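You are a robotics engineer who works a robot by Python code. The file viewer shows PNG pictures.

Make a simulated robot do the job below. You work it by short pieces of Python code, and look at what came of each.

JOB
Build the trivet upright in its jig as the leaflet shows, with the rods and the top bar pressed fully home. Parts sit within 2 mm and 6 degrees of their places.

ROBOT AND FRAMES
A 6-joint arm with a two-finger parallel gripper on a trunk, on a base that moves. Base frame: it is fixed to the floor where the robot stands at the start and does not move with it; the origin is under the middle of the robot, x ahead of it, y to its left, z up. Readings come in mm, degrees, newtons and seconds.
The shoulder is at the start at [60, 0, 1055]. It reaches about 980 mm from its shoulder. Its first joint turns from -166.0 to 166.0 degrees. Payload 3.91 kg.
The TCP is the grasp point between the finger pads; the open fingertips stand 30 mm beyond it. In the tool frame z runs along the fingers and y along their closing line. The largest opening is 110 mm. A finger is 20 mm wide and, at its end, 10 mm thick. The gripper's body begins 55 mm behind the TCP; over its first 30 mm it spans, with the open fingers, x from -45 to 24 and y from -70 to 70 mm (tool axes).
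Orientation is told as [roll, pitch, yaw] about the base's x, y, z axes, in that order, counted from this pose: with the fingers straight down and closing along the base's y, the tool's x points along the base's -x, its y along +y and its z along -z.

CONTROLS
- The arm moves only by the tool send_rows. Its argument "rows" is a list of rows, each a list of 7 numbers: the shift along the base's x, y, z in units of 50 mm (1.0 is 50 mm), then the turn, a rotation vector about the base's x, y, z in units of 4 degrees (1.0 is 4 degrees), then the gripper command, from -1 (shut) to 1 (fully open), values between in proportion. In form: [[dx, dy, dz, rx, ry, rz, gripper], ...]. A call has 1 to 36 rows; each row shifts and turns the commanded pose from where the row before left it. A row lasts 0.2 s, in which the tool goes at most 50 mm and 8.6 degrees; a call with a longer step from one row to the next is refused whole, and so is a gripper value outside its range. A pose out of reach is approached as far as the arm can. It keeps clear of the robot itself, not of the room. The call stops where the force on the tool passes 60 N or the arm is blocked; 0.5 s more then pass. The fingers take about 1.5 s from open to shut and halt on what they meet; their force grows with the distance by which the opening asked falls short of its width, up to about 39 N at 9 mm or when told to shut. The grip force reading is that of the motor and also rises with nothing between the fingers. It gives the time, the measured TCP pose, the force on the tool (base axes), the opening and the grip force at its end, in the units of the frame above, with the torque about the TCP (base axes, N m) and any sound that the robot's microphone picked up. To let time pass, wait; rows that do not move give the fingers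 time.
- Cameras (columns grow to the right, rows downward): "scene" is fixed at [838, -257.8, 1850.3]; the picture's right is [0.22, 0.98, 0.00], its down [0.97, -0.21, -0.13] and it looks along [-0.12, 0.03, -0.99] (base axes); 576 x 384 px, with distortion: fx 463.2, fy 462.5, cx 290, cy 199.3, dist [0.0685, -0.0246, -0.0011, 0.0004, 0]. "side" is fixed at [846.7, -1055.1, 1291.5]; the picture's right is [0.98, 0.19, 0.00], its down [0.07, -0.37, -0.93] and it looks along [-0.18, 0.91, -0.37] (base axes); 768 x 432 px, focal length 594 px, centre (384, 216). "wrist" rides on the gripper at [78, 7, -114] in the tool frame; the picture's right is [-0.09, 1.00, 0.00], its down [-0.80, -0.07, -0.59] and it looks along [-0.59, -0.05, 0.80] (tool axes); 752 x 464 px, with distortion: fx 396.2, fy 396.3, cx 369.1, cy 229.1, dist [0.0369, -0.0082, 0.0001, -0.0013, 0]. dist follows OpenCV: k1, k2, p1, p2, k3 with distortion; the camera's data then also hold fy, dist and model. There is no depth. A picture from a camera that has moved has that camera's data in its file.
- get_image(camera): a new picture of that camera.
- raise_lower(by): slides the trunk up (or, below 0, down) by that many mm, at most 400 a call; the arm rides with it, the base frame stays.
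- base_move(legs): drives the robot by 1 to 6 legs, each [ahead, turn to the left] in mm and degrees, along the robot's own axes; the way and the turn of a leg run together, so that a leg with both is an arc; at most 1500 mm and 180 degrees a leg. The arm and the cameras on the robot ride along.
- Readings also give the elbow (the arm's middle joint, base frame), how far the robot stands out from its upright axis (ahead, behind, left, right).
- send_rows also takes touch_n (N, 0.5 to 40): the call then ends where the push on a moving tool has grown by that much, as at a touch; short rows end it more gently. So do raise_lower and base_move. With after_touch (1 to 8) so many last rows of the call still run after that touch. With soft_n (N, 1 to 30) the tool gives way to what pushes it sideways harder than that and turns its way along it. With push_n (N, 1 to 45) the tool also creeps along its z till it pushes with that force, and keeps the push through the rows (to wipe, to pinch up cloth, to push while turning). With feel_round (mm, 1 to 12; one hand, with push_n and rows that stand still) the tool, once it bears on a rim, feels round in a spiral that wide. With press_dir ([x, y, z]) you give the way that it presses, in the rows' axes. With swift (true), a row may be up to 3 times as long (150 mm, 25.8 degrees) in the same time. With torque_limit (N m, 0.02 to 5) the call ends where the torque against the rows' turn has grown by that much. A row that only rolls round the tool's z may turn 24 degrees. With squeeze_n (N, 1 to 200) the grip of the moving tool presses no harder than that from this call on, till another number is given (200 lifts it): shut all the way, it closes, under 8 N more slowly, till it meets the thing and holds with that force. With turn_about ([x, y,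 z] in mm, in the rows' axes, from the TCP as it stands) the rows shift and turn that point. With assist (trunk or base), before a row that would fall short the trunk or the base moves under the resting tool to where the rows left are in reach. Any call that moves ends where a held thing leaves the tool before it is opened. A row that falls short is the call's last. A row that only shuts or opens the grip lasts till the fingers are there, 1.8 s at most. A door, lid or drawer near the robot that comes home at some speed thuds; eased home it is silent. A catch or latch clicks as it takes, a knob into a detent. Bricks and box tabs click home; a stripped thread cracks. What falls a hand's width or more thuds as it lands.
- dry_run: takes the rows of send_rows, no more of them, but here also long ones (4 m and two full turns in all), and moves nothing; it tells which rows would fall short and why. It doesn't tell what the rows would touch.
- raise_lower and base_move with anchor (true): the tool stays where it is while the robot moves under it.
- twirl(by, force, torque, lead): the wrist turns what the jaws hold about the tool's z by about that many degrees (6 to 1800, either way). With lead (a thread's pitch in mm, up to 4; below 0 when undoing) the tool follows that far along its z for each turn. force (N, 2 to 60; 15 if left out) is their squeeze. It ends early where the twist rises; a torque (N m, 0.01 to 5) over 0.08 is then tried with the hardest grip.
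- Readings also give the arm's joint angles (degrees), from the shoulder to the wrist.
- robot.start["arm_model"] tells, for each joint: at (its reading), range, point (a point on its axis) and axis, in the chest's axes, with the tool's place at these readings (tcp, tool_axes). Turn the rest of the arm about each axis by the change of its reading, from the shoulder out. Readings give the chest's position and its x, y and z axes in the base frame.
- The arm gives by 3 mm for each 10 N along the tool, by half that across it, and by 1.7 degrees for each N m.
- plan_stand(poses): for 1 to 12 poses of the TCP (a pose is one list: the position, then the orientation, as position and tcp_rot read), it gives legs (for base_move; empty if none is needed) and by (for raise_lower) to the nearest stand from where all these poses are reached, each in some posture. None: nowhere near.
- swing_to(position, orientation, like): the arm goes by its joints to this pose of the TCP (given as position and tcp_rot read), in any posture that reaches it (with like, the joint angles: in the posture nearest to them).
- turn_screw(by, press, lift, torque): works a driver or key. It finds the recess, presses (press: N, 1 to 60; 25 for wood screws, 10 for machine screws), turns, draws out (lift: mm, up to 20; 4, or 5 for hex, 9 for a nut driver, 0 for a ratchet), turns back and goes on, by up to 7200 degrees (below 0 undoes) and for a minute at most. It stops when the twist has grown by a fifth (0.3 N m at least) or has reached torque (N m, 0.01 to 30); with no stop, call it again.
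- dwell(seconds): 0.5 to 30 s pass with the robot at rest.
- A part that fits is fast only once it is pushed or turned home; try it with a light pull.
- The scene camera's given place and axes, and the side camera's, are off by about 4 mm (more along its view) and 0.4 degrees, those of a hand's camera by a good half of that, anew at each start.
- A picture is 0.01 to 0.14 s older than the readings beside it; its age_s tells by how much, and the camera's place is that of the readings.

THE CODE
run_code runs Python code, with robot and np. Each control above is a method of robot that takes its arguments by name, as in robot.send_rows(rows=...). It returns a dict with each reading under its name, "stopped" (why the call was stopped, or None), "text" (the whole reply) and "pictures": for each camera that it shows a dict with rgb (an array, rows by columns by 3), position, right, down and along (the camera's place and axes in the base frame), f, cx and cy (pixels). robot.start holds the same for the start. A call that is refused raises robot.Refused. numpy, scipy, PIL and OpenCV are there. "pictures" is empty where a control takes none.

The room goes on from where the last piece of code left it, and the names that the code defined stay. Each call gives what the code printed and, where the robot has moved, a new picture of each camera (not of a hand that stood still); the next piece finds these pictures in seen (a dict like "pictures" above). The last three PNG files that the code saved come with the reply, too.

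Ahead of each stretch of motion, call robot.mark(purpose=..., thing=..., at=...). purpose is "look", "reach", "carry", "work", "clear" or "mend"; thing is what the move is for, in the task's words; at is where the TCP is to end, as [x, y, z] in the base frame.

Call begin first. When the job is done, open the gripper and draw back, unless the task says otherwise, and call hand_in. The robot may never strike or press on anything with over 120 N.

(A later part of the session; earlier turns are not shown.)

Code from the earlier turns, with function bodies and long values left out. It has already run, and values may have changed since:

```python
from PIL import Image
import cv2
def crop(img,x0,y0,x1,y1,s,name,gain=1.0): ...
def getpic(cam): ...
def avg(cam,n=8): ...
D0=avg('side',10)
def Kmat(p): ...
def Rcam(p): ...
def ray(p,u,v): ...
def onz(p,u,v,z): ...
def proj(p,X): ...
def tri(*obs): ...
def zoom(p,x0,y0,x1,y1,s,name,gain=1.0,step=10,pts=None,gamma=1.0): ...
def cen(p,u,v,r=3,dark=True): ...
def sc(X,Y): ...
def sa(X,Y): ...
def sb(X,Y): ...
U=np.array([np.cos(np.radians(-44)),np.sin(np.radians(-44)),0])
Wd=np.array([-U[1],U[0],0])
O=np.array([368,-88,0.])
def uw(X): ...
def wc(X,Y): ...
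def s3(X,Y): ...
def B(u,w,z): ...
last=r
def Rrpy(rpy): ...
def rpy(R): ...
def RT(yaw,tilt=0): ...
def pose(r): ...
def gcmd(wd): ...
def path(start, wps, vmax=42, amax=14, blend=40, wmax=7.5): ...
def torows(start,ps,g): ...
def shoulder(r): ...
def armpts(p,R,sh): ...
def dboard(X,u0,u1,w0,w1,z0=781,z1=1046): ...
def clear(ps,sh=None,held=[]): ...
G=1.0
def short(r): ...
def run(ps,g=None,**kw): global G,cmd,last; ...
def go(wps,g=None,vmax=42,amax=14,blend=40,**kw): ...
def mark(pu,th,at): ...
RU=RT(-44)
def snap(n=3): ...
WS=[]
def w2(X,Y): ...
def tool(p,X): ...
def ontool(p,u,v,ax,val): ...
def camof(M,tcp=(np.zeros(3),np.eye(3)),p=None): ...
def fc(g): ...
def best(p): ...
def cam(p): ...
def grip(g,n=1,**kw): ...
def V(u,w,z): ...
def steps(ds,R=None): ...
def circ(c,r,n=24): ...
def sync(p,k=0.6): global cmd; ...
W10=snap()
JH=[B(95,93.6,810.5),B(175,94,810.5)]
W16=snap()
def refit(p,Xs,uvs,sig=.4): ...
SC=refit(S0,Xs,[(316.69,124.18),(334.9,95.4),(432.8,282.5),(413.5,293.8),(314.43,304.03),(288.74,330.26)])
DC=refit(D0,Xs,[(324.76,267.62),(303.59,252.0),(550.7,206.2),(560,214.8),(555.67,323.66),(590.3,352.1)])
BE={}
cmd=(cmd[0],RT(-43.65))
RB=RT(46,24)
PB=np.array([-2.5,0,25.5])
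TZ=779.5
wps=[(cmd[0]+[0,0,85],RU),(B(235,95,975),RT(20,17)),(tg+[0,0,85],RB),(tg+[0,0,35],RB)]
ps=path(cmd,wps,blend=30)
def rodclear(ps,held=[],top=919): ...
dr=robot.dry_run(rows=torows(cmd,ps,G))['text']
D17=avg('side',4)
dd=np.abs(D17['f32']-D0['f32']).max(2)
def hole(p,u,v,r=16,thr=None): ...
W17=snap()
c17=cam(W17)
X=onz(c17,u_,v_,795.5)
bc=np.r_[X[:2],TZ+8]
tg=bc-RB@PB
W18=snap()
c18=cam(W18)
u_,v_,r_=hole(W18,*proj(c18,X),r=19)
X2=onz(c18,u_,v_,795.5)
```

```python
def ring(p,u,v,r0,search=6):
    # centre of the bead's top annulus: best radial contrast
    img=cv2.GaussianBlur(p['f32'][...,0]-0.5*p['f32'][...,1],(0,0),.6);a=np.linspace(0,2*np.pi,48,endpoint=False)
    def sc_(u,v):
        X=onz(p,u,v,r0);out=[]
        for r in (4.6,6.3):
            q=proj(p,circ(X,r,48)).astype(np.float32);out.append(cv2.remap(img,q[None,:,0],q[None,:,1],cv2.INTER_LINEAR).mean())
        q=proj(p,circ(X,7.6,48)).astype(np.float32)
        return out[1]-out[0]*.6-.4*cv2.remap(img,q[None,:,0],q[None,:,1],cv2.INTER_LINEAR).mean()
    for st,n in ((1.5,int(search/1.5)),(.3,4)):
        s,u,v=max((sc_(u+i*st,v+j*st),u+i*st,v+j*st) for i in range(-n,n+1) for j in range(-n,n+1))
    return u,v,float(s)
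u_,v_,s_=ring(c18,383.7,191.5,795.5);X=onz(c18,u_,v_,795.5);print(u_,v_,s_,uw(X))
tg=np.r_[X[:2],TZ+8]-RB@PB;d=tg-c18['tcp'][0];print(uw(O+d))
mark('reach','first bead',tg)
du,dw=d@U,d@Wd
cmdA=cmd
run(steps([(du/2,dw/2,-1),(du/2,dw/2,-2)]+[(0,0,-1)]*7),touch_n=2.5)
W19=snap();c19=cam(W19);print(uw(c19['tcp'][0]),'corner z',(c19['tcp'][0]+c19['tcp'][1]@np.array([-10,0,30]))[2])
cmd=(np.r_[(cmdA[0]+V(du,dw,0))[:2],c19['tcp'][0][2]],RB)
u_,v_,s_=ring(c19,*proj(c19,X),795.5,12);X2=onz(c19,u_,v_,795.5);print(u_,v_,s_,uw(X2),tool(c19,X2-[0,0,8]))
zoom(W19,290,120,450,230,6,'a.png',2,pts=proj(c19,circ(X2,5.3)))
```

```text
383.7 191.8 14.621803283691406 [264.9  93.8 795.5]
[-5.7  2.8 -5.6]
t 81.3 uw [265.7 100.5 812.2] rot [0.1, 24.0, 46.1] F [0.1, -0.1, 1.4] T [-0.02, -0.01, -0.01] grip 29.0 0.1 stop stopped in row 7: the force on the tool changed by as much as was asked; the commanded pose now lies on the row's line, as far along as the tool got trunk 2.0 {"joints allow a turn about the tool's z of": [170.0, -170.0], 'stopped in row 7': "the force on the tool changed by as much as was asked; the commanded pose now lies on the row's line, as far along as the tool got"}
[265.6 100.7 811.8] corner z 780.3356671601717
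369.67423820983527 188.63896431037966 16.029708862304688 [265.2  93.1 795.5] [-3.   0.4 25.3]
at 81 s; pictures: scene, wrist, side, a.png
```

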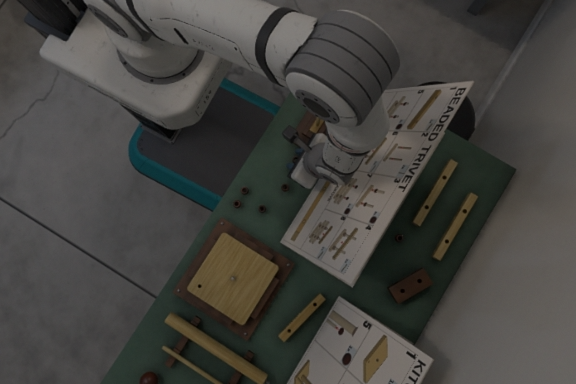

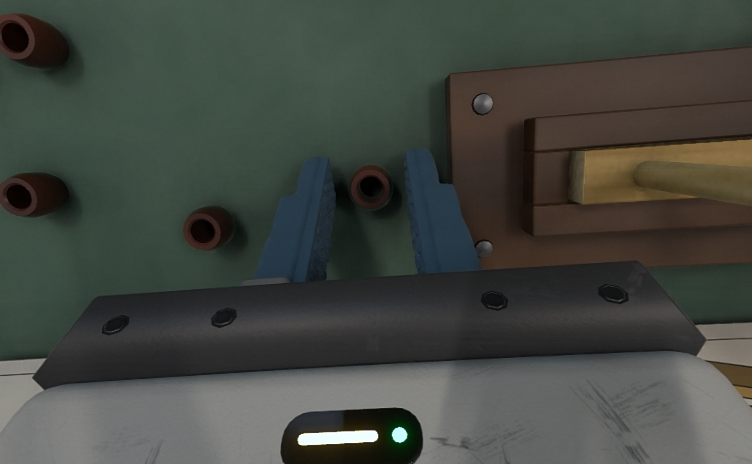

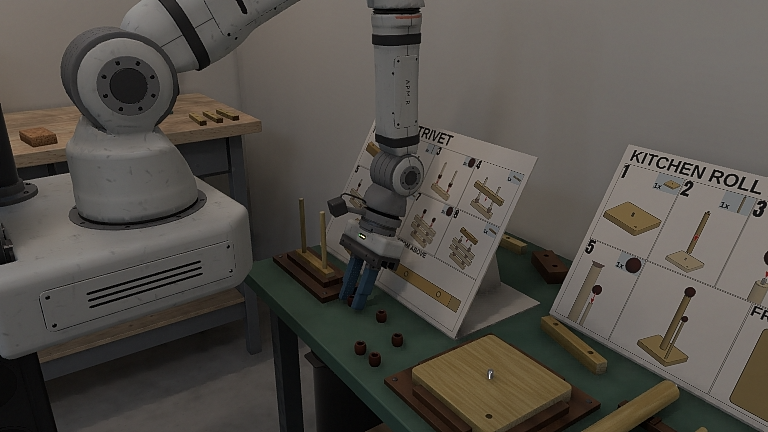

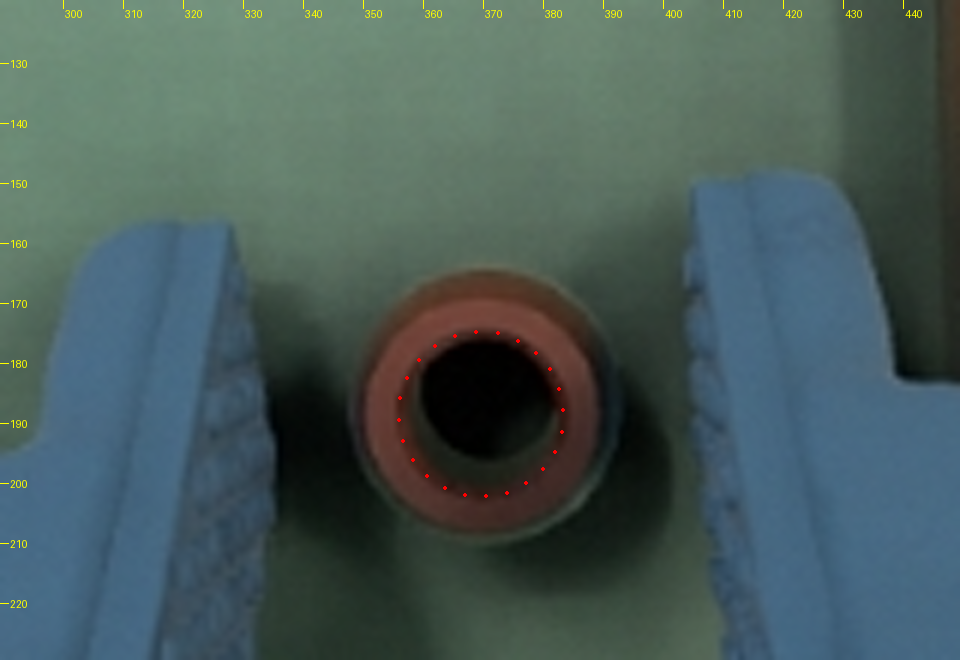

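```python
TZ=780.3
run(steps([(0,0,1),(0,0,0)]),[G,-1],squeeze_n=22)
W20=snap();c20=cam(W20)
u_,v_,s_=ring(c20,*proj(c20,X2),TZ+16,6);X=onz(c20,u_,v_,TZ+16);pb=tool(c20,X-[0,0,16]);print(u_,v_,'bead bottom in tool',pb)
zoom(W20,320,140,420,230,7,'a.png',2,pts=proj(c20,circ(X,5.3)))
assert 14<last['grip_width']<20
JH=[B(94.3,94.7,810.5),B(174.3,94.2,810.5)];RZ=918.5
tg=np.r_[JH[1][:2],RZ+6]-RB@pb
mark('carry','first bead',JH[1]-RB@pb)
wps=[(cmd[0]+[0,0,60],RB),(tg+V(70,0,25),RB),(tg+[0,0,25],RB),(tg,RB)]
ps=path(cmd,wps,blend=35,amax=10);clear(ps);rodclear(ps[:-4],[pb])
run(ps)
W21=snap();c21=cam(W21);D21=avg('side',3);print(uw(c21['tcp'][0]+c21['tcp'][1]@pb))
def under(c,pb,z):
    X=c['tcp'][0]+c['tcp'][1]@pb;return np.r_[X[:2],z]
zoom(W21,338,150,398,215,13,'b.png',2,step=5,pts=proj(c21,circ(under(c21,pb,RZ),3.2,12)))
zoom(D21,295,170,355,230,12,'c.png',2,step=5)
```

```text
t 82.7 uw [265.5 101.9 812.9] rot [0.1, 24.0, 46.1] F [-0.8, 0.1, -0.7] T [-0.01, 0.02, 0.02] grip 16.1 23.2 stop None trunk 2.0 {"joints allow a turn about the tool's z of": [170.0, -170.0]}
  err [-0.1  1.5  0.1] [0.06, 0.07, 0.06]
368.7805025652995 188.0998316347812 bead bottom in tool [-6.2  0.  32.9]
reach 398 433 {('leaf1', 'fore'): (58, 0), ('leaf1', 'wrist'): (42, 0), ('leaf1', 'body'): (35, 0), ('leaf1', 'fing'): (64, 0)}
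rods (18, 'body', 0)
t 85.3 uw [174.7 102.5 958.1] rot [0.1, 24.0, 46.1] F [-0.2, -0.7, 0.6] T [0.02, 0.02, -0.03] grip 16.0 23.1 stop None trunk 2.0 {"joints allow a turn about the tool's z of": [160.0, -170.0]}
  err [0.4 0.6 1. ] [0.06, 0.07, 0.06]
[174.8  95.2 925.9]
at 85 s; pictures: scene, wrist, side, a.png, b.png, c.png
```

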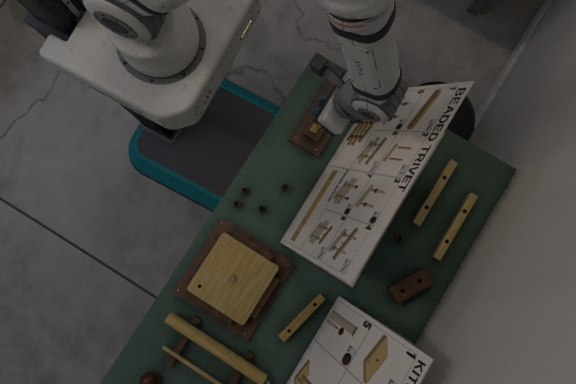

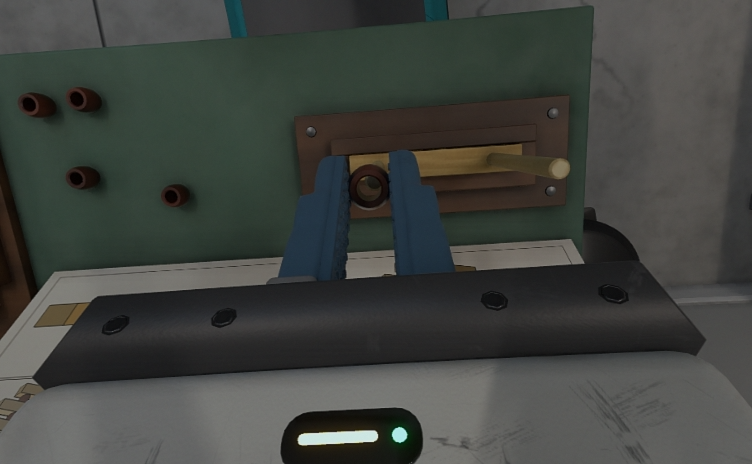

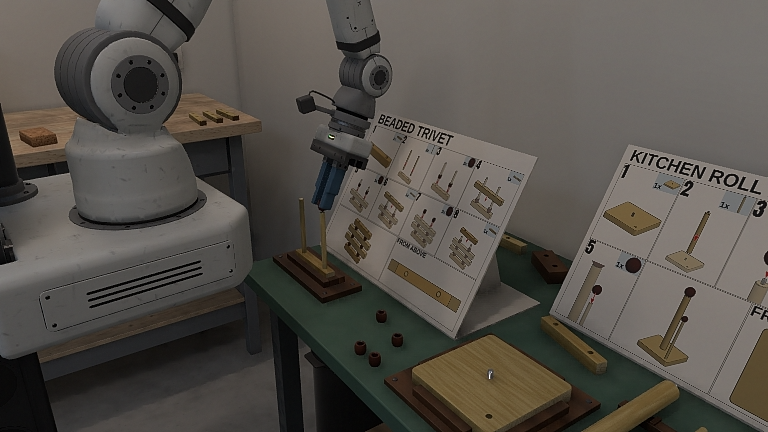

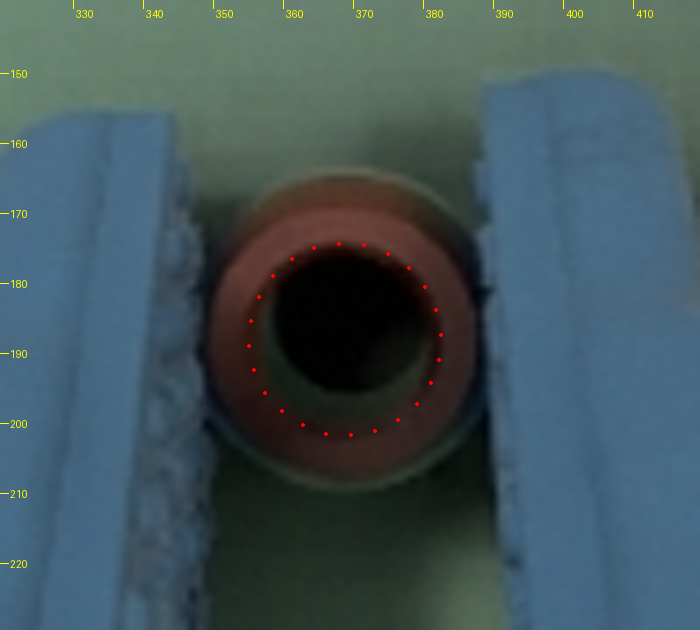

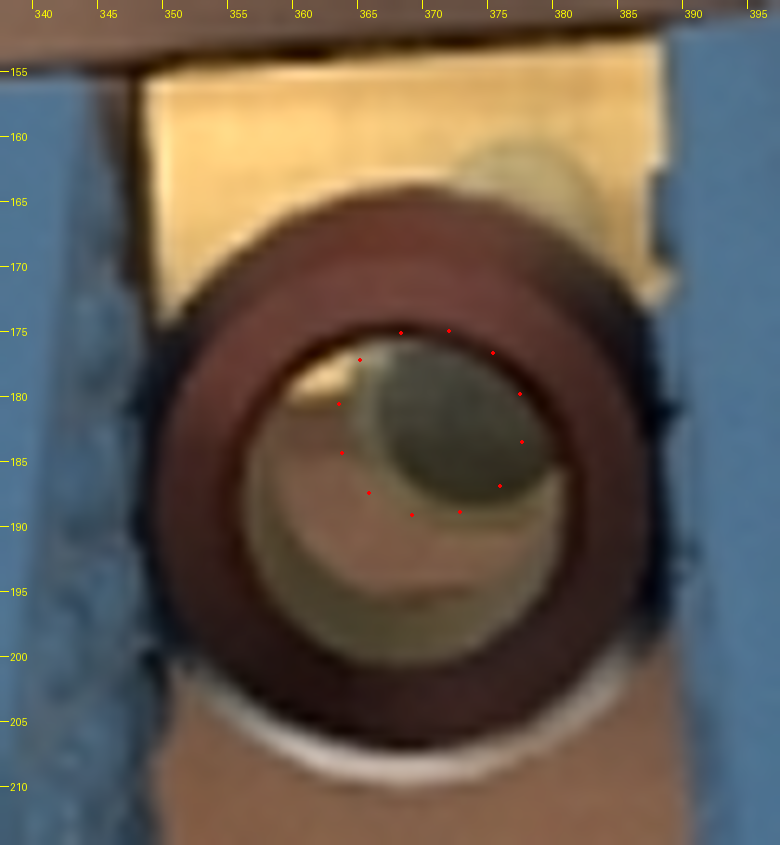

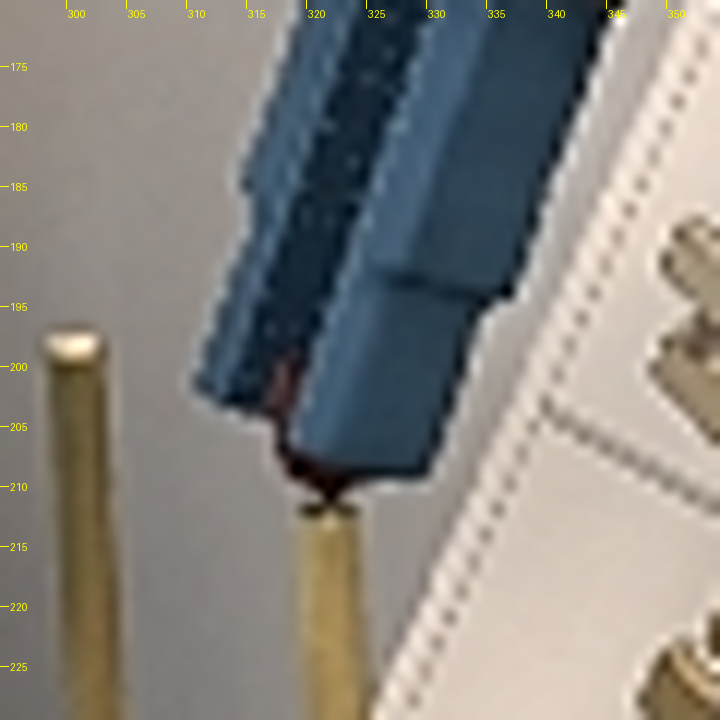

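```python
rt=onz(c21,374.1,180.8,RZ);d=rt-under(c21,pb,RZ);print(uw(rt),uw(O+d))
rB=onz(c21,*cen(W21,559.5,168.5,11,False),RZ);print('other rod',uw(rB),uw(tri((c21,*cen(W21,559.5,168.5,11,False)),(DC,300.7,198.2))[0]),uw(tri((c21,374.1,180.8),(DC,321.7,211.9))[0]))
du,dw=d@U,d@Wd
def touch(ds,n):
    global cmd
    ps=steps(ds);R=cmd[1];run(ps,touch_n=n)
    p=snap()
    if last['stopped']:
        k=int(last['stopped'].split('row ')[1].split(':')[0])-1
        cmd=(np.r_[ps[k][0][:2],best(p)[0][2]],R)
    return p
W22=touch([(du,dw,-2),(0,0,-2),(0,0,-2.5),(0,0,-3),(0,0,-4)]+[(0,0,-5)]*19+[(0,0,-2)]*6,4)
c22=cam(W22);print(uw(c22['tcp'][0]+c22['tcp'][1]@pb))
```

```text
[173.2  94.8 918.5] [-1.6 -0.4  0. ]
other rod [ 93.1  95.7 918.5] [ 92.8  95.7 917.9] [173.1  94.6 917.2]
t 91.3 uw [171.6 100.8 844.8] rot [0.1, 24.0, 46.1] F [-0.2, 0.2, 0.6] T [0.01, -0.02, 0.01] grip 16.0 22.9 stop stopped in row 28: the force on the tool changed by as much as was asked; the commanded pose now lies on the row's line, as far along as the tool got trunk 2.0 {"joints allow a turn about the tool's z of": [170.0, -170.0], 'stopped in row 28': "the force on the tool changed by as much as was asked; the commanded pose now lies on the row's line, as far along as the tool got"}
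[172.   92.8 812.6]
at 91 s; pictures: scene, wrist, side
```

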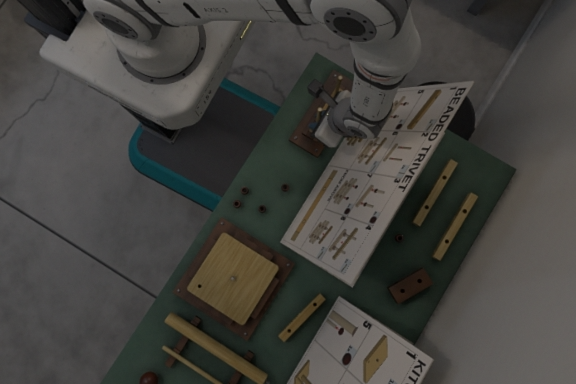

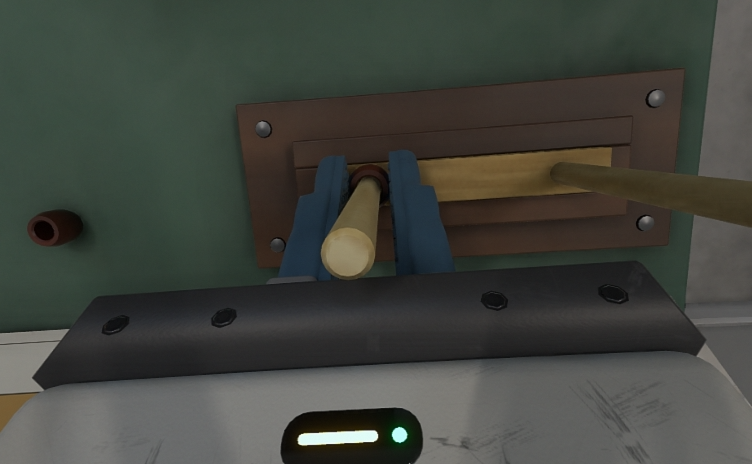

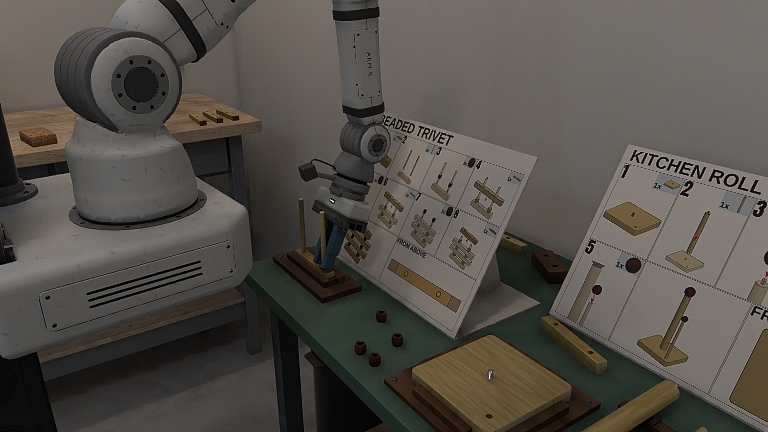

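```python
c10=cam(W10);print(uw(onz(c10,178,6,796)),uw(BE['b6']),'wall',uw(onz(SC,520,45,0)),uw(onz(SC,490,95,0)))
tg=np.r_[BE['b6'][:2],TZ+8]-RB@PB
wps=[(cmd[0]+V(0,14,140),RB),(B(215,200,1135),RB),(B(299,402,1135),RB),(B(299,402,900),RB),(tg+[0,0,30],RB)]
ps=path(cmd,wps,blend=50);clear(ps);print(len(ps))
dr=robot.dry_run(rows=torows(cmd,ps,G))['text'];print(dr)
mark('clear','first bead',wps[0][0])
run(steps([(0,0,0),(0,0,0)]),gcmd(32))
```

```text
[298.2 387.1 796. ] [299.  386.2 795. ] wall [-762.5  544.6    0. ] [-517.6  545.1    0. ]
reach 418 709 {('leaf1', 'wrist'): (58, 0), ('leaf1', 'body'): (52, 0), ('leaf1', 'fing'): (55, 11), ('wall', 'fore'): (37, 18), ('wall', 'wrist'): (32, 18), ('leaf1', 'cam'): (30, 19), ('leaf1', 'fore'): (56, 22)}
23
every row is in reach
t 92.0 uw [171.6 100.9 844.6] rot [0.1, 24.1, 46.1] F [-0.7, -0.5, 1.2] T [-0.03, 0.05, -0.03] grip 32.2 0.1 stop None trunk 2.0 {'mean force': [0.05, 0.05, 0.18], "joints allow a turn about the tool's z of": [170.0, -170.0]}
  err [-1.2 -0.6 -0.6] [-0.01, 0.14, 0.06]
at 92 s; pictures: scene, wrist, side
```

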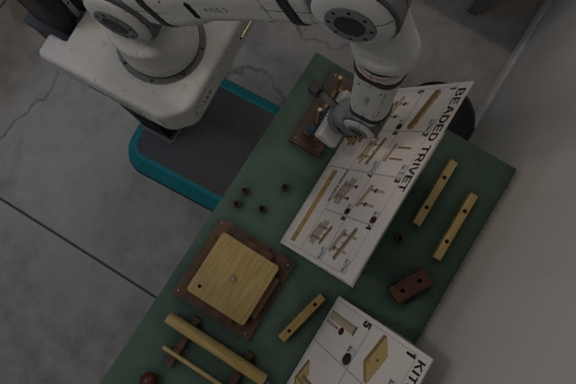

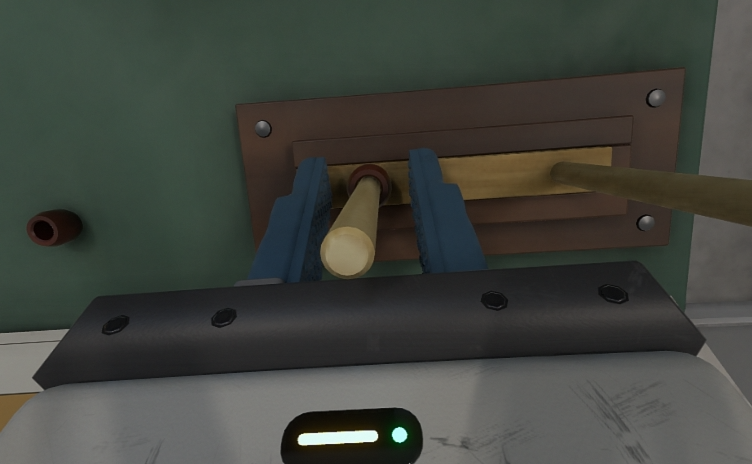

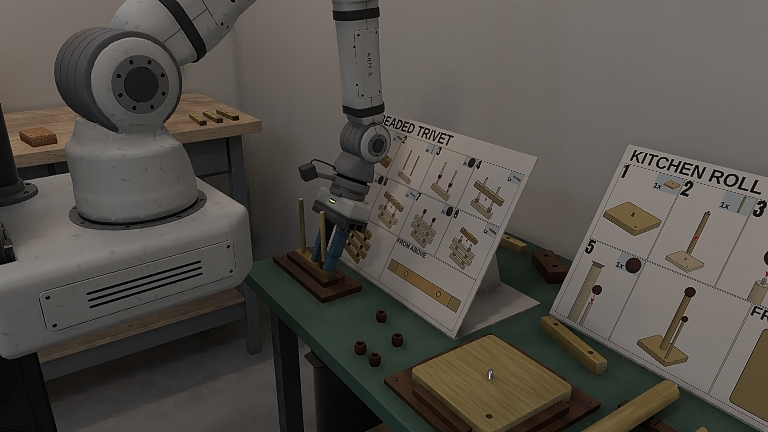

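```python
WALL=545
mark('reach','second bead',tg)
wps=[(cmd[0]+V(0,14,140),RB),(B(215,200,1135),RB),(B(299,399,1135),RB),(B(299,398,900),RB),(tg+[0,0,30],RB)]
ps=path(cmd,wps,blend=50);clear(ps)
run(ps)
W23=snap();c23=cam(W23)
u_,v_,s_=ring(c23,*proj(c23,BE['b6']),TZ+16,9);X=onz(c23,u_,v_,TZ+16);print(u_,v_,s_,uw(X))
zoom(W23,200,0,752,300,2.2,'a.png',3,step=20,pts=proj(c23,circ(X,5.3)))
```

```text
reach 418 709 {('leaf1', 'wrist'): (58, 0), ('leaf1', 'body'): (52, 0), ('leaf1', 'fing'): (55, 11), ('wall', 'fore'): (25, 15), ('wall', 'wrist'): (20, 15), ('wall', 'body'): (67, 17), ('leaf1', 'cam'): (26, 19), ('leaf1', 'fore'): (56, 22)}
t 97.1 uw [297.3 393.  841.5] rot [0.1, 24.1, 46.1] F [-0.1, -0.7, -0.1] T [0.02, 0.02, 0.01] grip 32.2 0.1 stop None trunk 2.0 {"joints allow a turn about the tool's z of": [170.0, -170.0]}
  err [-1.6 -1.2 -1.1] [-0.01, 0.14, 0.06]
371.6014754688836 181.5481160868676 9.644765853881836 [297.8 386.1 796.3]
at 97 s; pictures: scene, wrist, side, a.png
```

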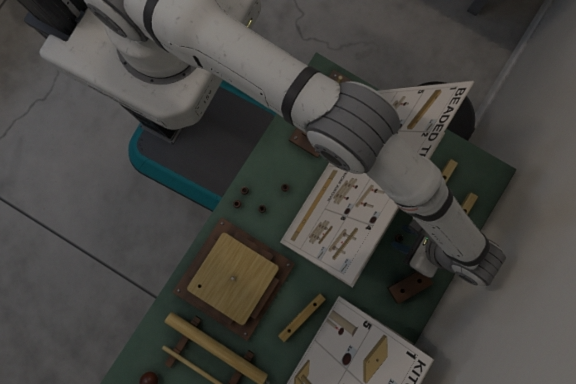

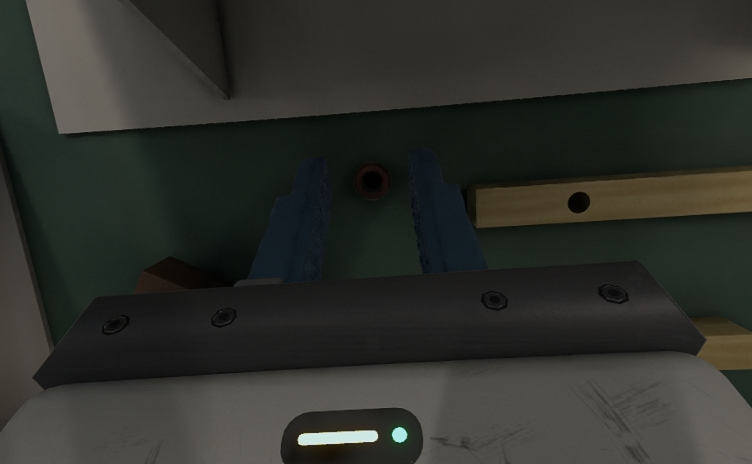

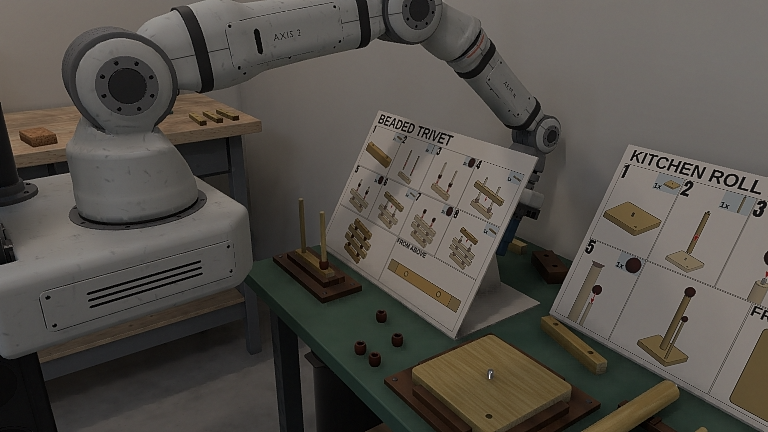

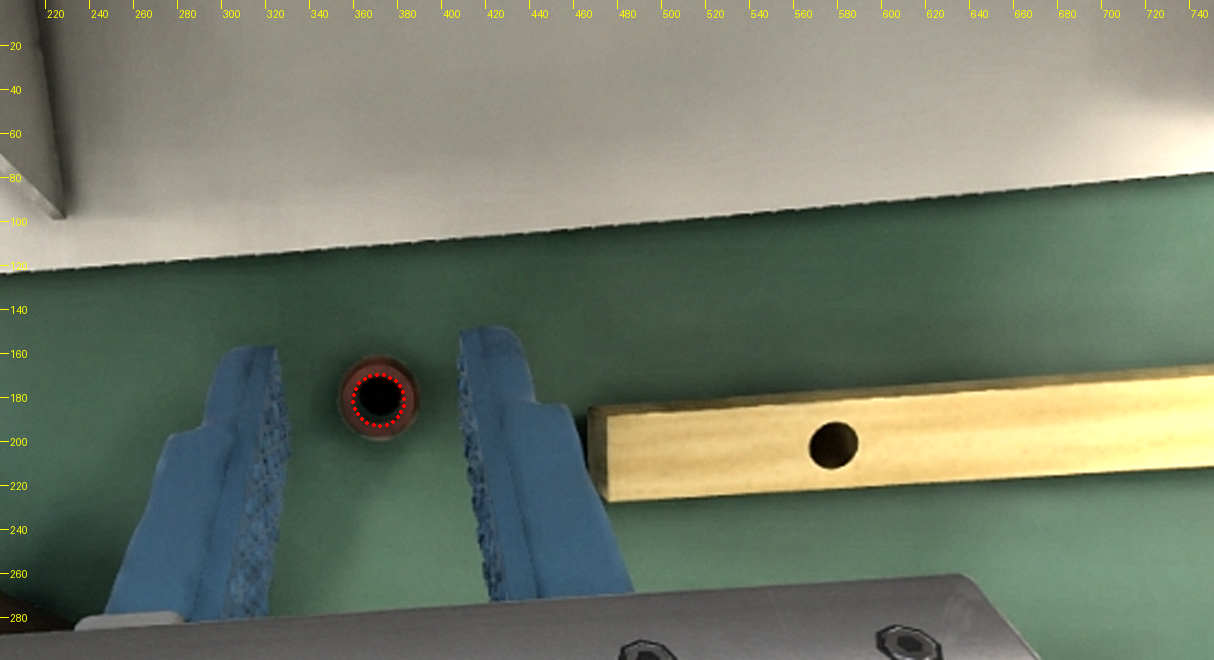

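```python
u2,v2,r2=hole(W23,578.5,202);print('L1h2',uw(onz(c23,u2,v2,800)),np.linalg.norm(onz(c23,u2,v2+r2,800)-onz(c23,u2,v2-r2,800)))
tg=np.r_[X[:2],TZ+8.5]-RB@PB;d=tg-c23['tcp'][0];print(uw(O+d));clear([(tg,RB)])
du,dw,dz=d@U,d@Wd,d[2]
W24=touch([(du/5,dw/5,(dz+4)/5)]*5+[(0,0,-2.5),(0,0,-1.5)],3)
if last['stopped']: run(steps([(0,0,1),(0,0,0)]),[G,-1])
else: grip(-1)
W24=snap();c24=cam(W24)
u_,v_,s_=ring(c24,*proj(c24,X),TZ+16,6);X=onz(c24,u_,v_,TZ+16);pb=tool(c24,X-[0,0,16]);print(u_,v_,'bead bottom in tool',pb)
zoom(W24,320,140,420,230,7,'a.png',3,pts=proj(c24,circ(X,5.3)))
assert 14<last['grip_width']<20 and pb[2]<35.5
sync(W24,.5)
RP=[B(93.1,95.6,RZ),B(173.1,94.7,RZ)]
tg=RP[0]+[0,0,7]-RB@pb
mark('carry','second bead',JH[0]-RB@pb)
wps=[(B(298,399,900),RB),(B(290,399,1135),RB),(B(135,200,1135),RB),(tg+[0,0,50],RB),(tg,RB)]
ps=path(cmd,wps,blend=50,amax=10);clear(ps)
run(ps)
W25=snap();c25=cam(W25);print(uw(c25['tcp'][0]+c25['tcp'][1]@pb))
zoom(W25,338,150,398,215,13,'b.png',2,step=5,pts=proj(c25,circ(under(c25,pb,RZ),3.5,12)))
```

```text
L1h2 [207.1 402.  800. ] 9.695497923943943
[ -0.3   0.6 -28.9]
reach 715 715 {('wall', 'fore'): (29, 0), ('leaf1', 'fore'): (37, 0), ('wall', 'wrist'): (25, 0), ('leaf1', 'cam'): (60, 0)}
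t 98.9 uw [298.6 396.5 812.9] rot [0.1, 24.1, 46.1] F [-0.5, -0.1, 0.0] T [0.0, -0.05, -0.01] grip 32.2 0.0 stop None trunk 2.0 {"joints allow a turn about the tool's z of": [170.0, -170.0]}
  err [-0.1  1.6 -0.8] [-0.01, 0.14, 0.06]
t 100.2 uw [298.9 396.6 813. ] rot [0.1, 24.1, 46.1] F [-0.3, 0.2, 0.2] T [0.0, 0.01, 0.02] grip 16.4 22.7 stop None trunk 2.0 {'mean force': [-0.19, 0.0, 0.32], "joints allow a turn about the tool's z of": [170.0, -170.0]}
  err [ 0.2  1.8 -0.7] [-0.01, 0.14, 0.06]
368.3138692269607 180.88177292969445 bead bottom in tool [-3.9  0.  34.6]
reach 431 715 {('wall', 'fore'): (25, 7), ('leaf1', 'fore'): (44, 0), ('wall', 'wrist'): (20, 7), ('wall', 'body'): (66, 3), ('leaf1', 'cam'): (29, 3), ('leaf1', 'fing'): (55, 11)}
t 105.3 uw [ 89.7 105.  958.9] rot [0.1, 24.1, 46.1] F [-0.1, 0.3, -0.6] T [0.0, -0.02, -0.02] grip 16.4 22.8 stop None trunk 2.0 {"joints allow a turn about the tool's z of": [160.0, -180.0]}
  err [-3.4 -1.1  0.2] [-0.01, 0.14, 0.06]
[ 90.4  94.5 925. ]
at 105 s; pictures: scene, wrist, side, a.png, b.png
```

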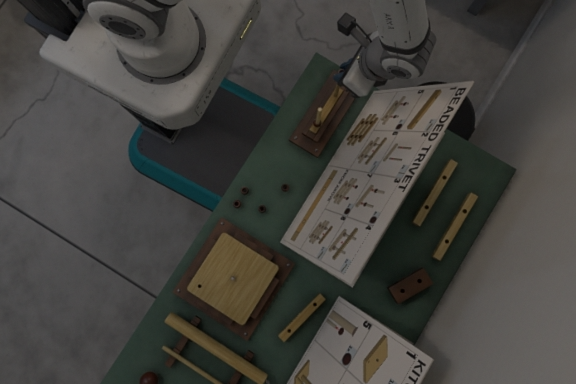

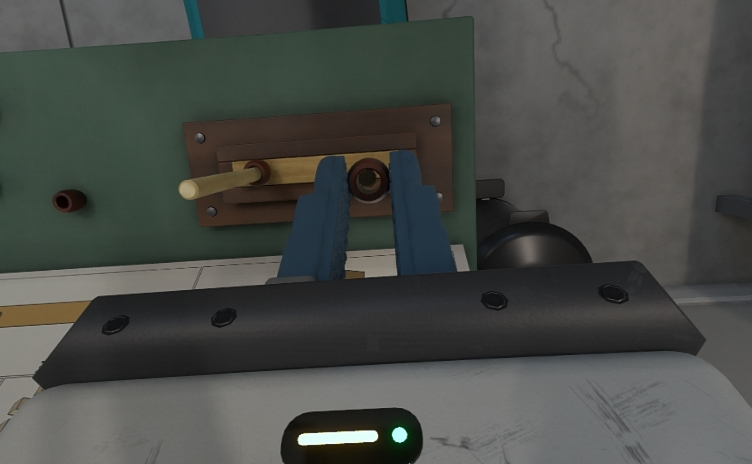

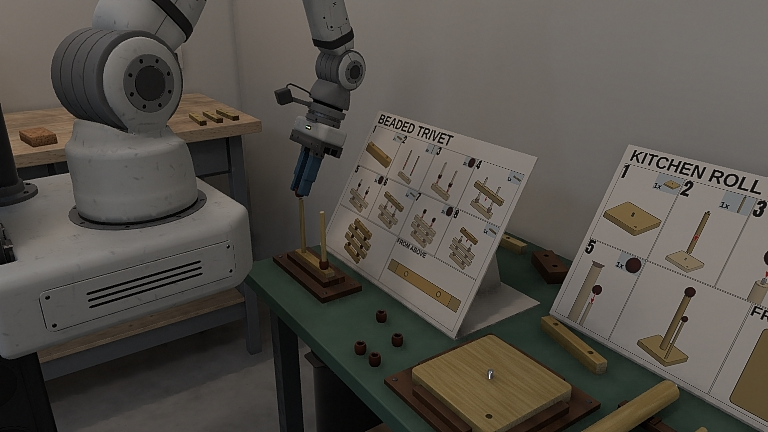

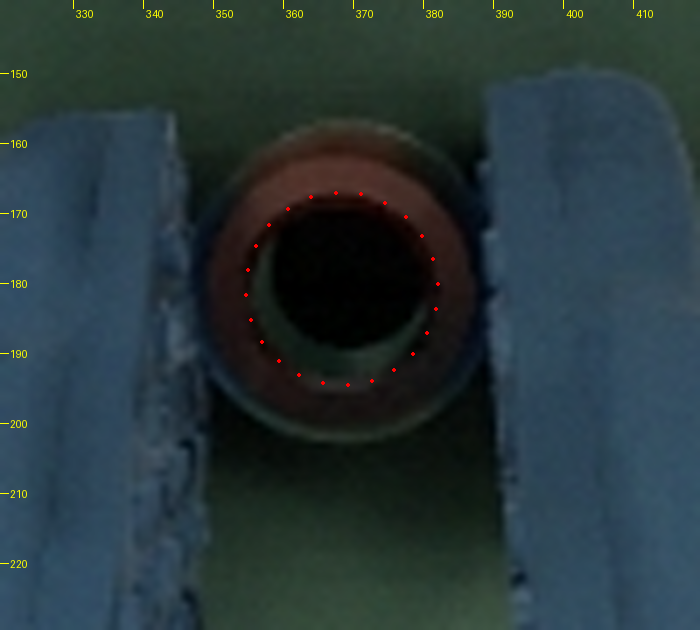

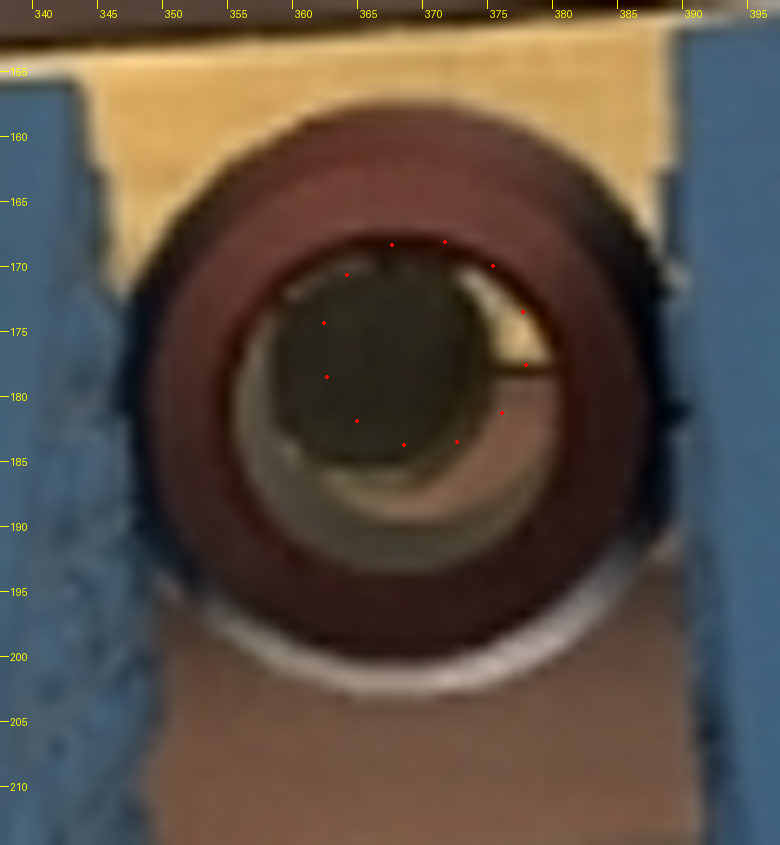

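```python
rt=onz(c25,365.8,177.7,RZ);d=rt-under(c25,pb,RZ);print(uw(rt),uw(O+d))
print('other',uw(onz(c25,*cen(W25,188.5,189.5,11,False),RZ)))
du,dw=.9*d@U,.9*d@Wd
W26=touch([(du,dw,-1.5),(0,0,-2),(0,0,-2.5),(0,0,-3),(0,0,-4)]+[(0,0,-5)]*19+[(0,0,-2)]*5,4)
c26=cam(W26);bz=(c26['tcp'][0]+c26['tcp'][1]@pb);print(uw(bz))
if bz[2]<815:
    mark('clear','second bead',cmd[0]+V(0,14,140))
    run(steps([(0,0,0),(0,0,0)]),gcmd(36))
```

```text
[ 92.4  95.1 918.5] [2.  0.6 0. ]
other [173.   94.6 918.5]
t 106.8 uw [ 93.7 104.2 953.9] rot [0.1, 24.1, 46.1] F [-1.1, 0.1, 0.6] T [0.0, 0.03, 0.02] grip 16.5 22.7 stop stopped in row 5: the force on the tool changed by as much as was asked; the commanded pose now lies on the row's line, as far along as the tool got trunk 2.0 {"joints allow a turn about the tool's z of": [160.0, -180.0], 'stopped in row 5': "the force on the tool changed by as much as was asked; the commanded pose now lies on the row's line, as far along as the tool got"}
[ 94.7  94.3 920.2]
at 107 s; pictures: scene, wrist, side
```

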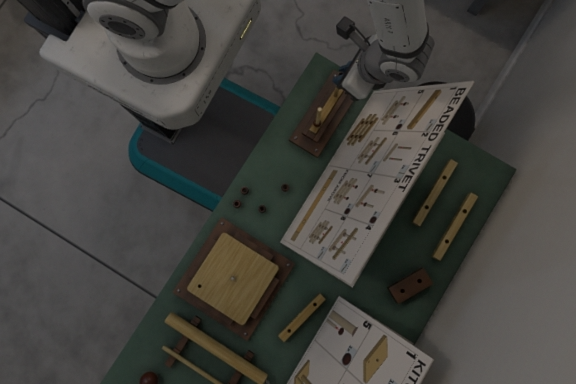

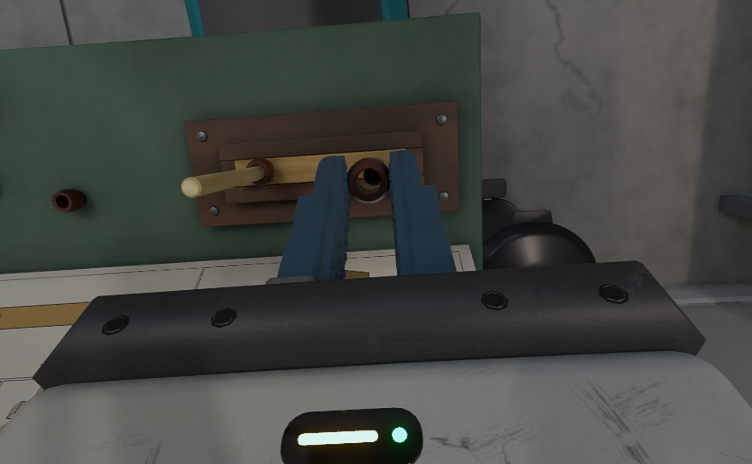

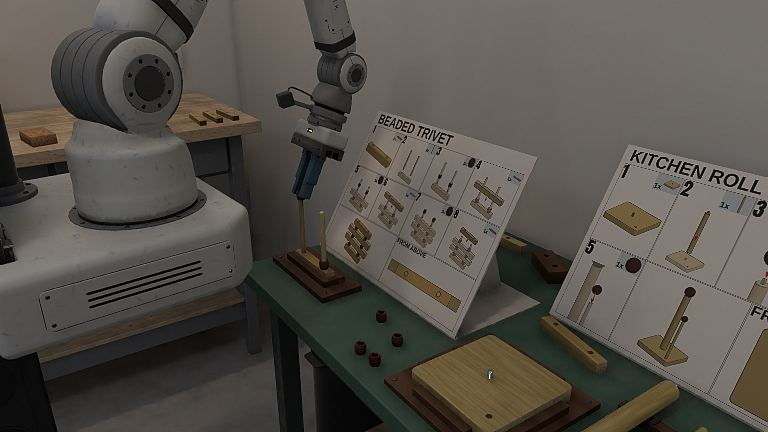

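```python
zoom(W26,338,150,398,215,13,'b.png',3,step=5,pts=proj(c26,circ(under(c26,pb,RZ),3.5,12)))
o=onz(c26,*cen(W26,191,187,11,False),RZ);print('other',uw(o),'offset via other',uw(O+o+V(-80.3,.6,0)-under(c26,pb,RZ)))
print(ring(c26,368.3,180.9,bz[2]+16))
for p in WS[-12:]:
    print(p['r']['t'],uw(p['cmd'][0]),uw(best(p)[0])-uw(p['cmd'][0]),p['r']['joint angles'])
```

```text
other [173.4  93.  918.5] offset via other [-1.6 -0.7  0. ]
(367.1, 180.6, 5.5401291847229)
77.2 [340.2  63.2 846.8] [-2.   1.1 -2. ] [17.6, 51.5, 0.0, 128.9, -14.2, 23.7, -0.1]
77.2 [340.2  63.2 846.8] [-2.   1.1 -2. ] [17.6, 51.5, 0.0, 128.9, -14.2, 23.7, -0.1]
79.3 [271.2  97.6 817.8] [-0.7  1.5 -0.4] [6.8, 56.2, 0.0, 123.2, -3.2, 24.7, -0.4]
81.3 [265.7 100.5 812.2] [-0.1  0.2 -0.4] [6.0, 57.1, 0.0, 122.4, -2.5, 24.6, -0.3]
82.7 [265.6 100.4 812.8] [-0.   1.4  0.1] [6.1, 56.9, 0.0, 122.5, -2.5, 24.7, -0.3]
85.3 [174.3 102.  957.1] [0.5 1.  1.4] [-7.0, 35.1, 0.0, 128.0, 6.5, 40.9, 4.4]
91.3 [171.6 100.8 844.8] [ 0.4 -0.2  0.4] [-7.3, 52.2, 0.0, 123.7, 9.3, 28.2, 1.4]
97.1 [299.  394.3 842.6] [-0.9 -0.6 -0.6] [7.6, 74.5, 0.0, 58.5, -1.8, 71.2, -3.4]
98.9 [298.7 394.8 813.7] [ 0.4  2.4 -0.4] [7.6, 78.3, 0.0, 55.1, -1.8, 70.8, -3.4]
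100.2 [298.7 394.8 813.7] [ 0.6  2.6 -0.2] [7.7, 78.4, 0.0, 54.9, -1.8, 70.9, -3.4]
105.3 [ 93.1 106.1 958.7] [-2.6 -1.  -0.5] [-18.0, 36.8, 0.0, 123.5, 12.7, 43.1, 10.2]
106.8 [ 93.7 104.2 953.9] [ 1.   0.6 -0.5] [-17.5, 37.4, 0.0, 123.5, 12.5, 42.5, 9.8]
at 107 s; pictures: b.png
```

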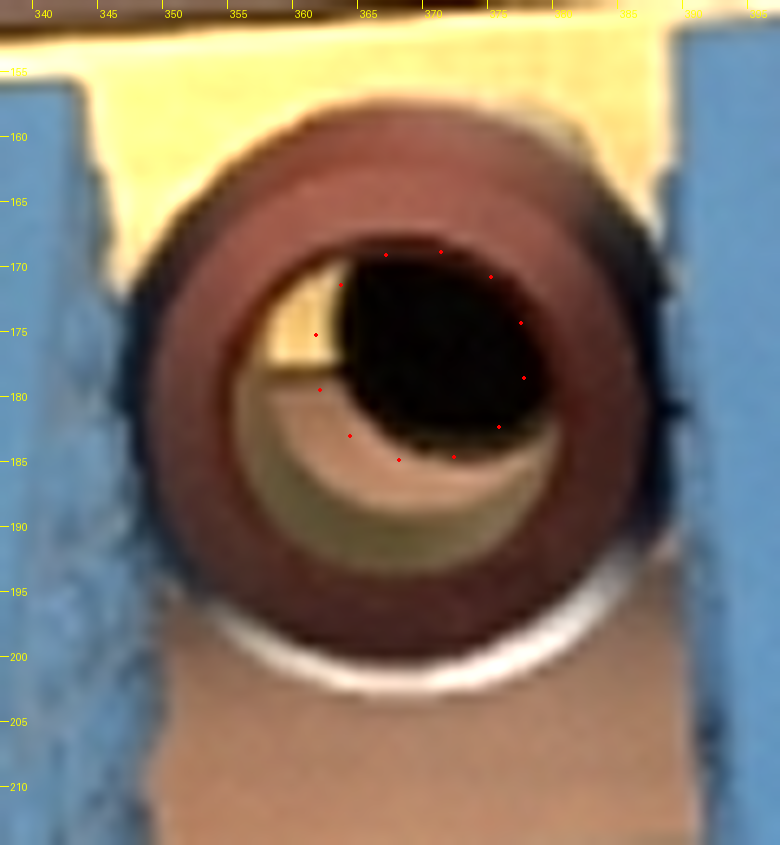

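```python
W27=touch([(-.8,-.3,0),(0,0,0),(0,0,-1.5),(0,0,-2),(0,0,-3)]+[(0,0,-5)]*19+[(0,0,-2)]*6,4)
c27=cam(W27);bz=(c27['tcp'][0]+c27['tcp'][1]@pb);print(uw(bz))
if bz[2]<815:
    mark('clear','second bead',cmd[0]+V(0,14,140))
    run(steps([(0,0,0),(0,0,0)]),gcmd(36))
else: zoom(W27,338,150,398,215,13,'b.png',3,step=5,pts=proj(c27,circ(under(c27,pb,RZ),3.5,12)))
```

```text
t 108.2 uw [ 92.6 105.  953.7] rot [0.1, 24.1, 46.1] F [-0.1, 0.5, 0.5] T [0.0, 0.0, 0.01] grip 16.5 21.6 stop stopped in row 5: the force on the tool changed by as much as was asked; the commanded pose now lies on the row's line, as far along as the tool got trunk 2.0 {"joints allow a turn about the tool's z of": [160.0, -180.0], 'stopped in row 5': "the force on the tool changed by as much as was asked; the commanded pose now lies on the row's line, as far along as the tool got"}
[ 93.1  94.5 920. ]
at 108 s; pictures: scene, wrist, side, b.png
```

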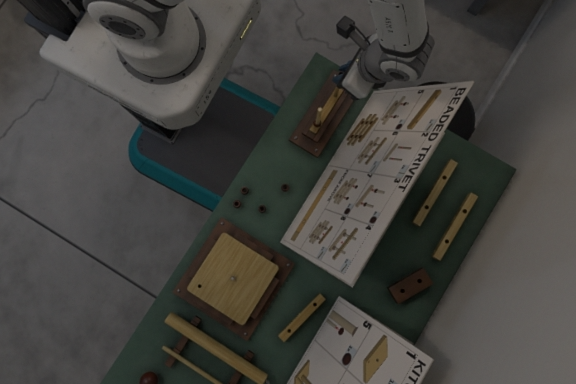

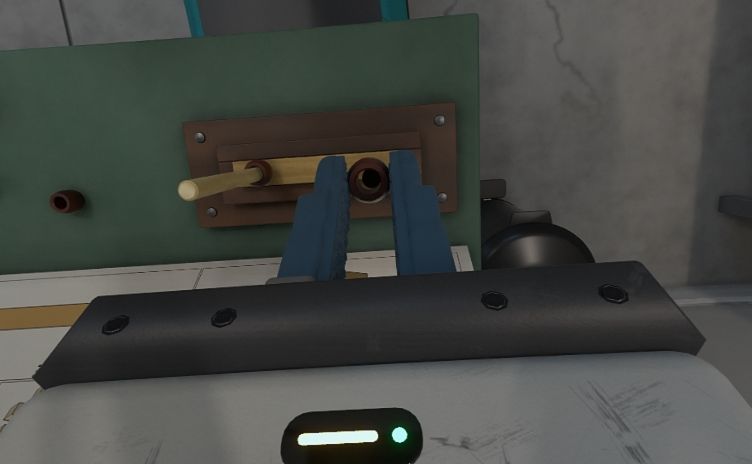

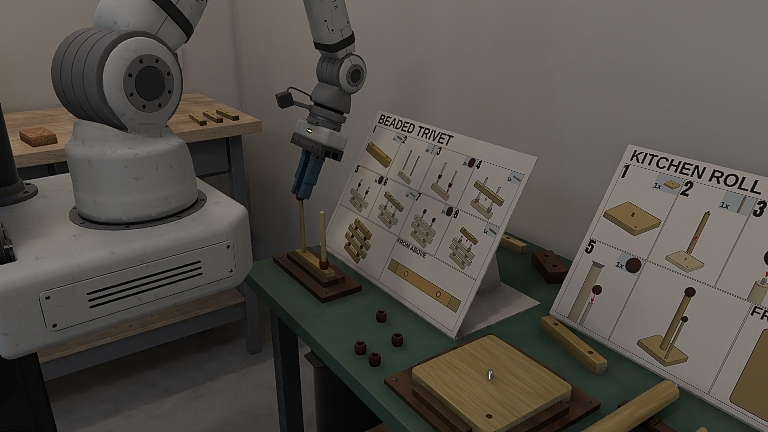

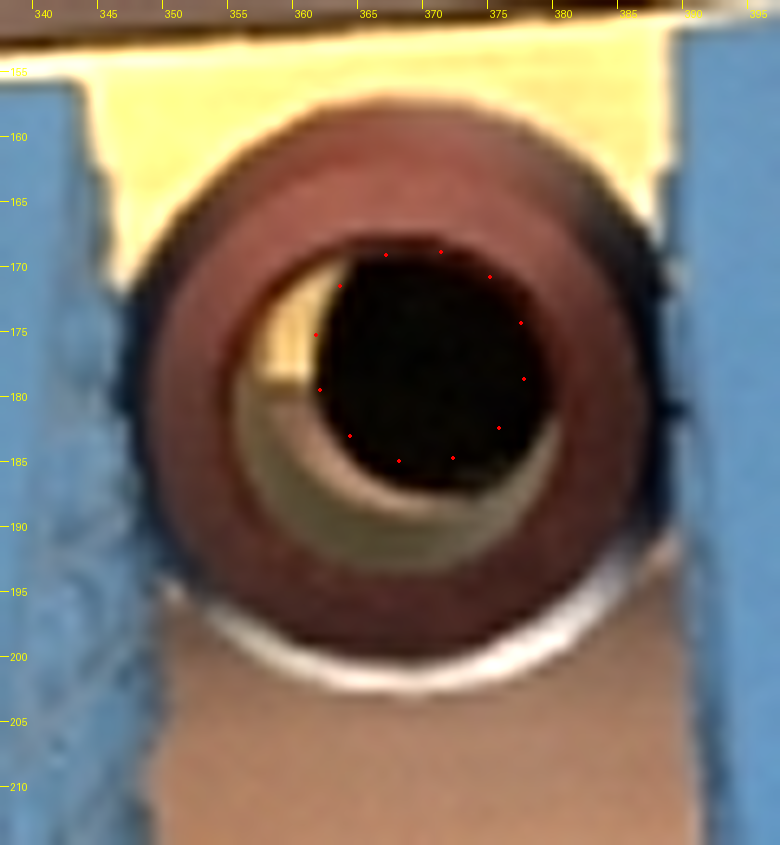

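```python
W28=touch([(-.8,.1,0.3),(0,0,0),(0,0,-1.5),(0,0,-2),(0,0,-3)]+[(0,0,-5)]*19+[(0,0,-2)]*6,6)
c28=cam(W28);bz=(c28['tcp'][0]+c28['tcp'][1]@pb);print(uw(bz))
if bz[2]<815:
    mark('clear','second bead',cmd[0]+V(0,14,140))
    run(steps([(0,0,0),(0,0,0)]),gcmd(36))
else: zoom(W28,338,150,398,215,13,'b.png',3,step=5,pts=proj(c28,circ(under(c28,pb,RZ),3.5,12)))
```

```text
t 114.6 uw [ 92.2 106.2 845.8] rot [0.1, 24.1, 46.1] F [0.0, 0.7, 1.6] T [0.01, -0.01, -0.02] grip 16.4 21.2 stop stopped in row 29: the force on the tool changed by as much as was asked; the commanded pose now lies on the row's line, as far along as the tool got trunk 2.0 {"joints allow a turn about the tool's z of": [160.0, -170.0], 'stopped in row 29': "the force on the tool changed by as much as was asked; the commanded pose now lies on the row's line, as far along as the tool got"}
[ 91.5  95.8 812.3]
t 115.6 uw [ 91.6 105.5 845.2] rot [0.1, 24.1, 46.1] F [0.1, 0.2, -0.7] T [0.03, 0.01, -0.05] grip 36.3 0.0 stop None trunk 2.0 {'mean force': [-0.14, 0.27, 0.2], "joints allow a turn about the tool's z of": [160.0, -170.0]}
  err [-1.7 -0.9 -0.3] [-0.01, 0.14, 0.06]
at 116 s; pictures: scene, wrist, side
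```

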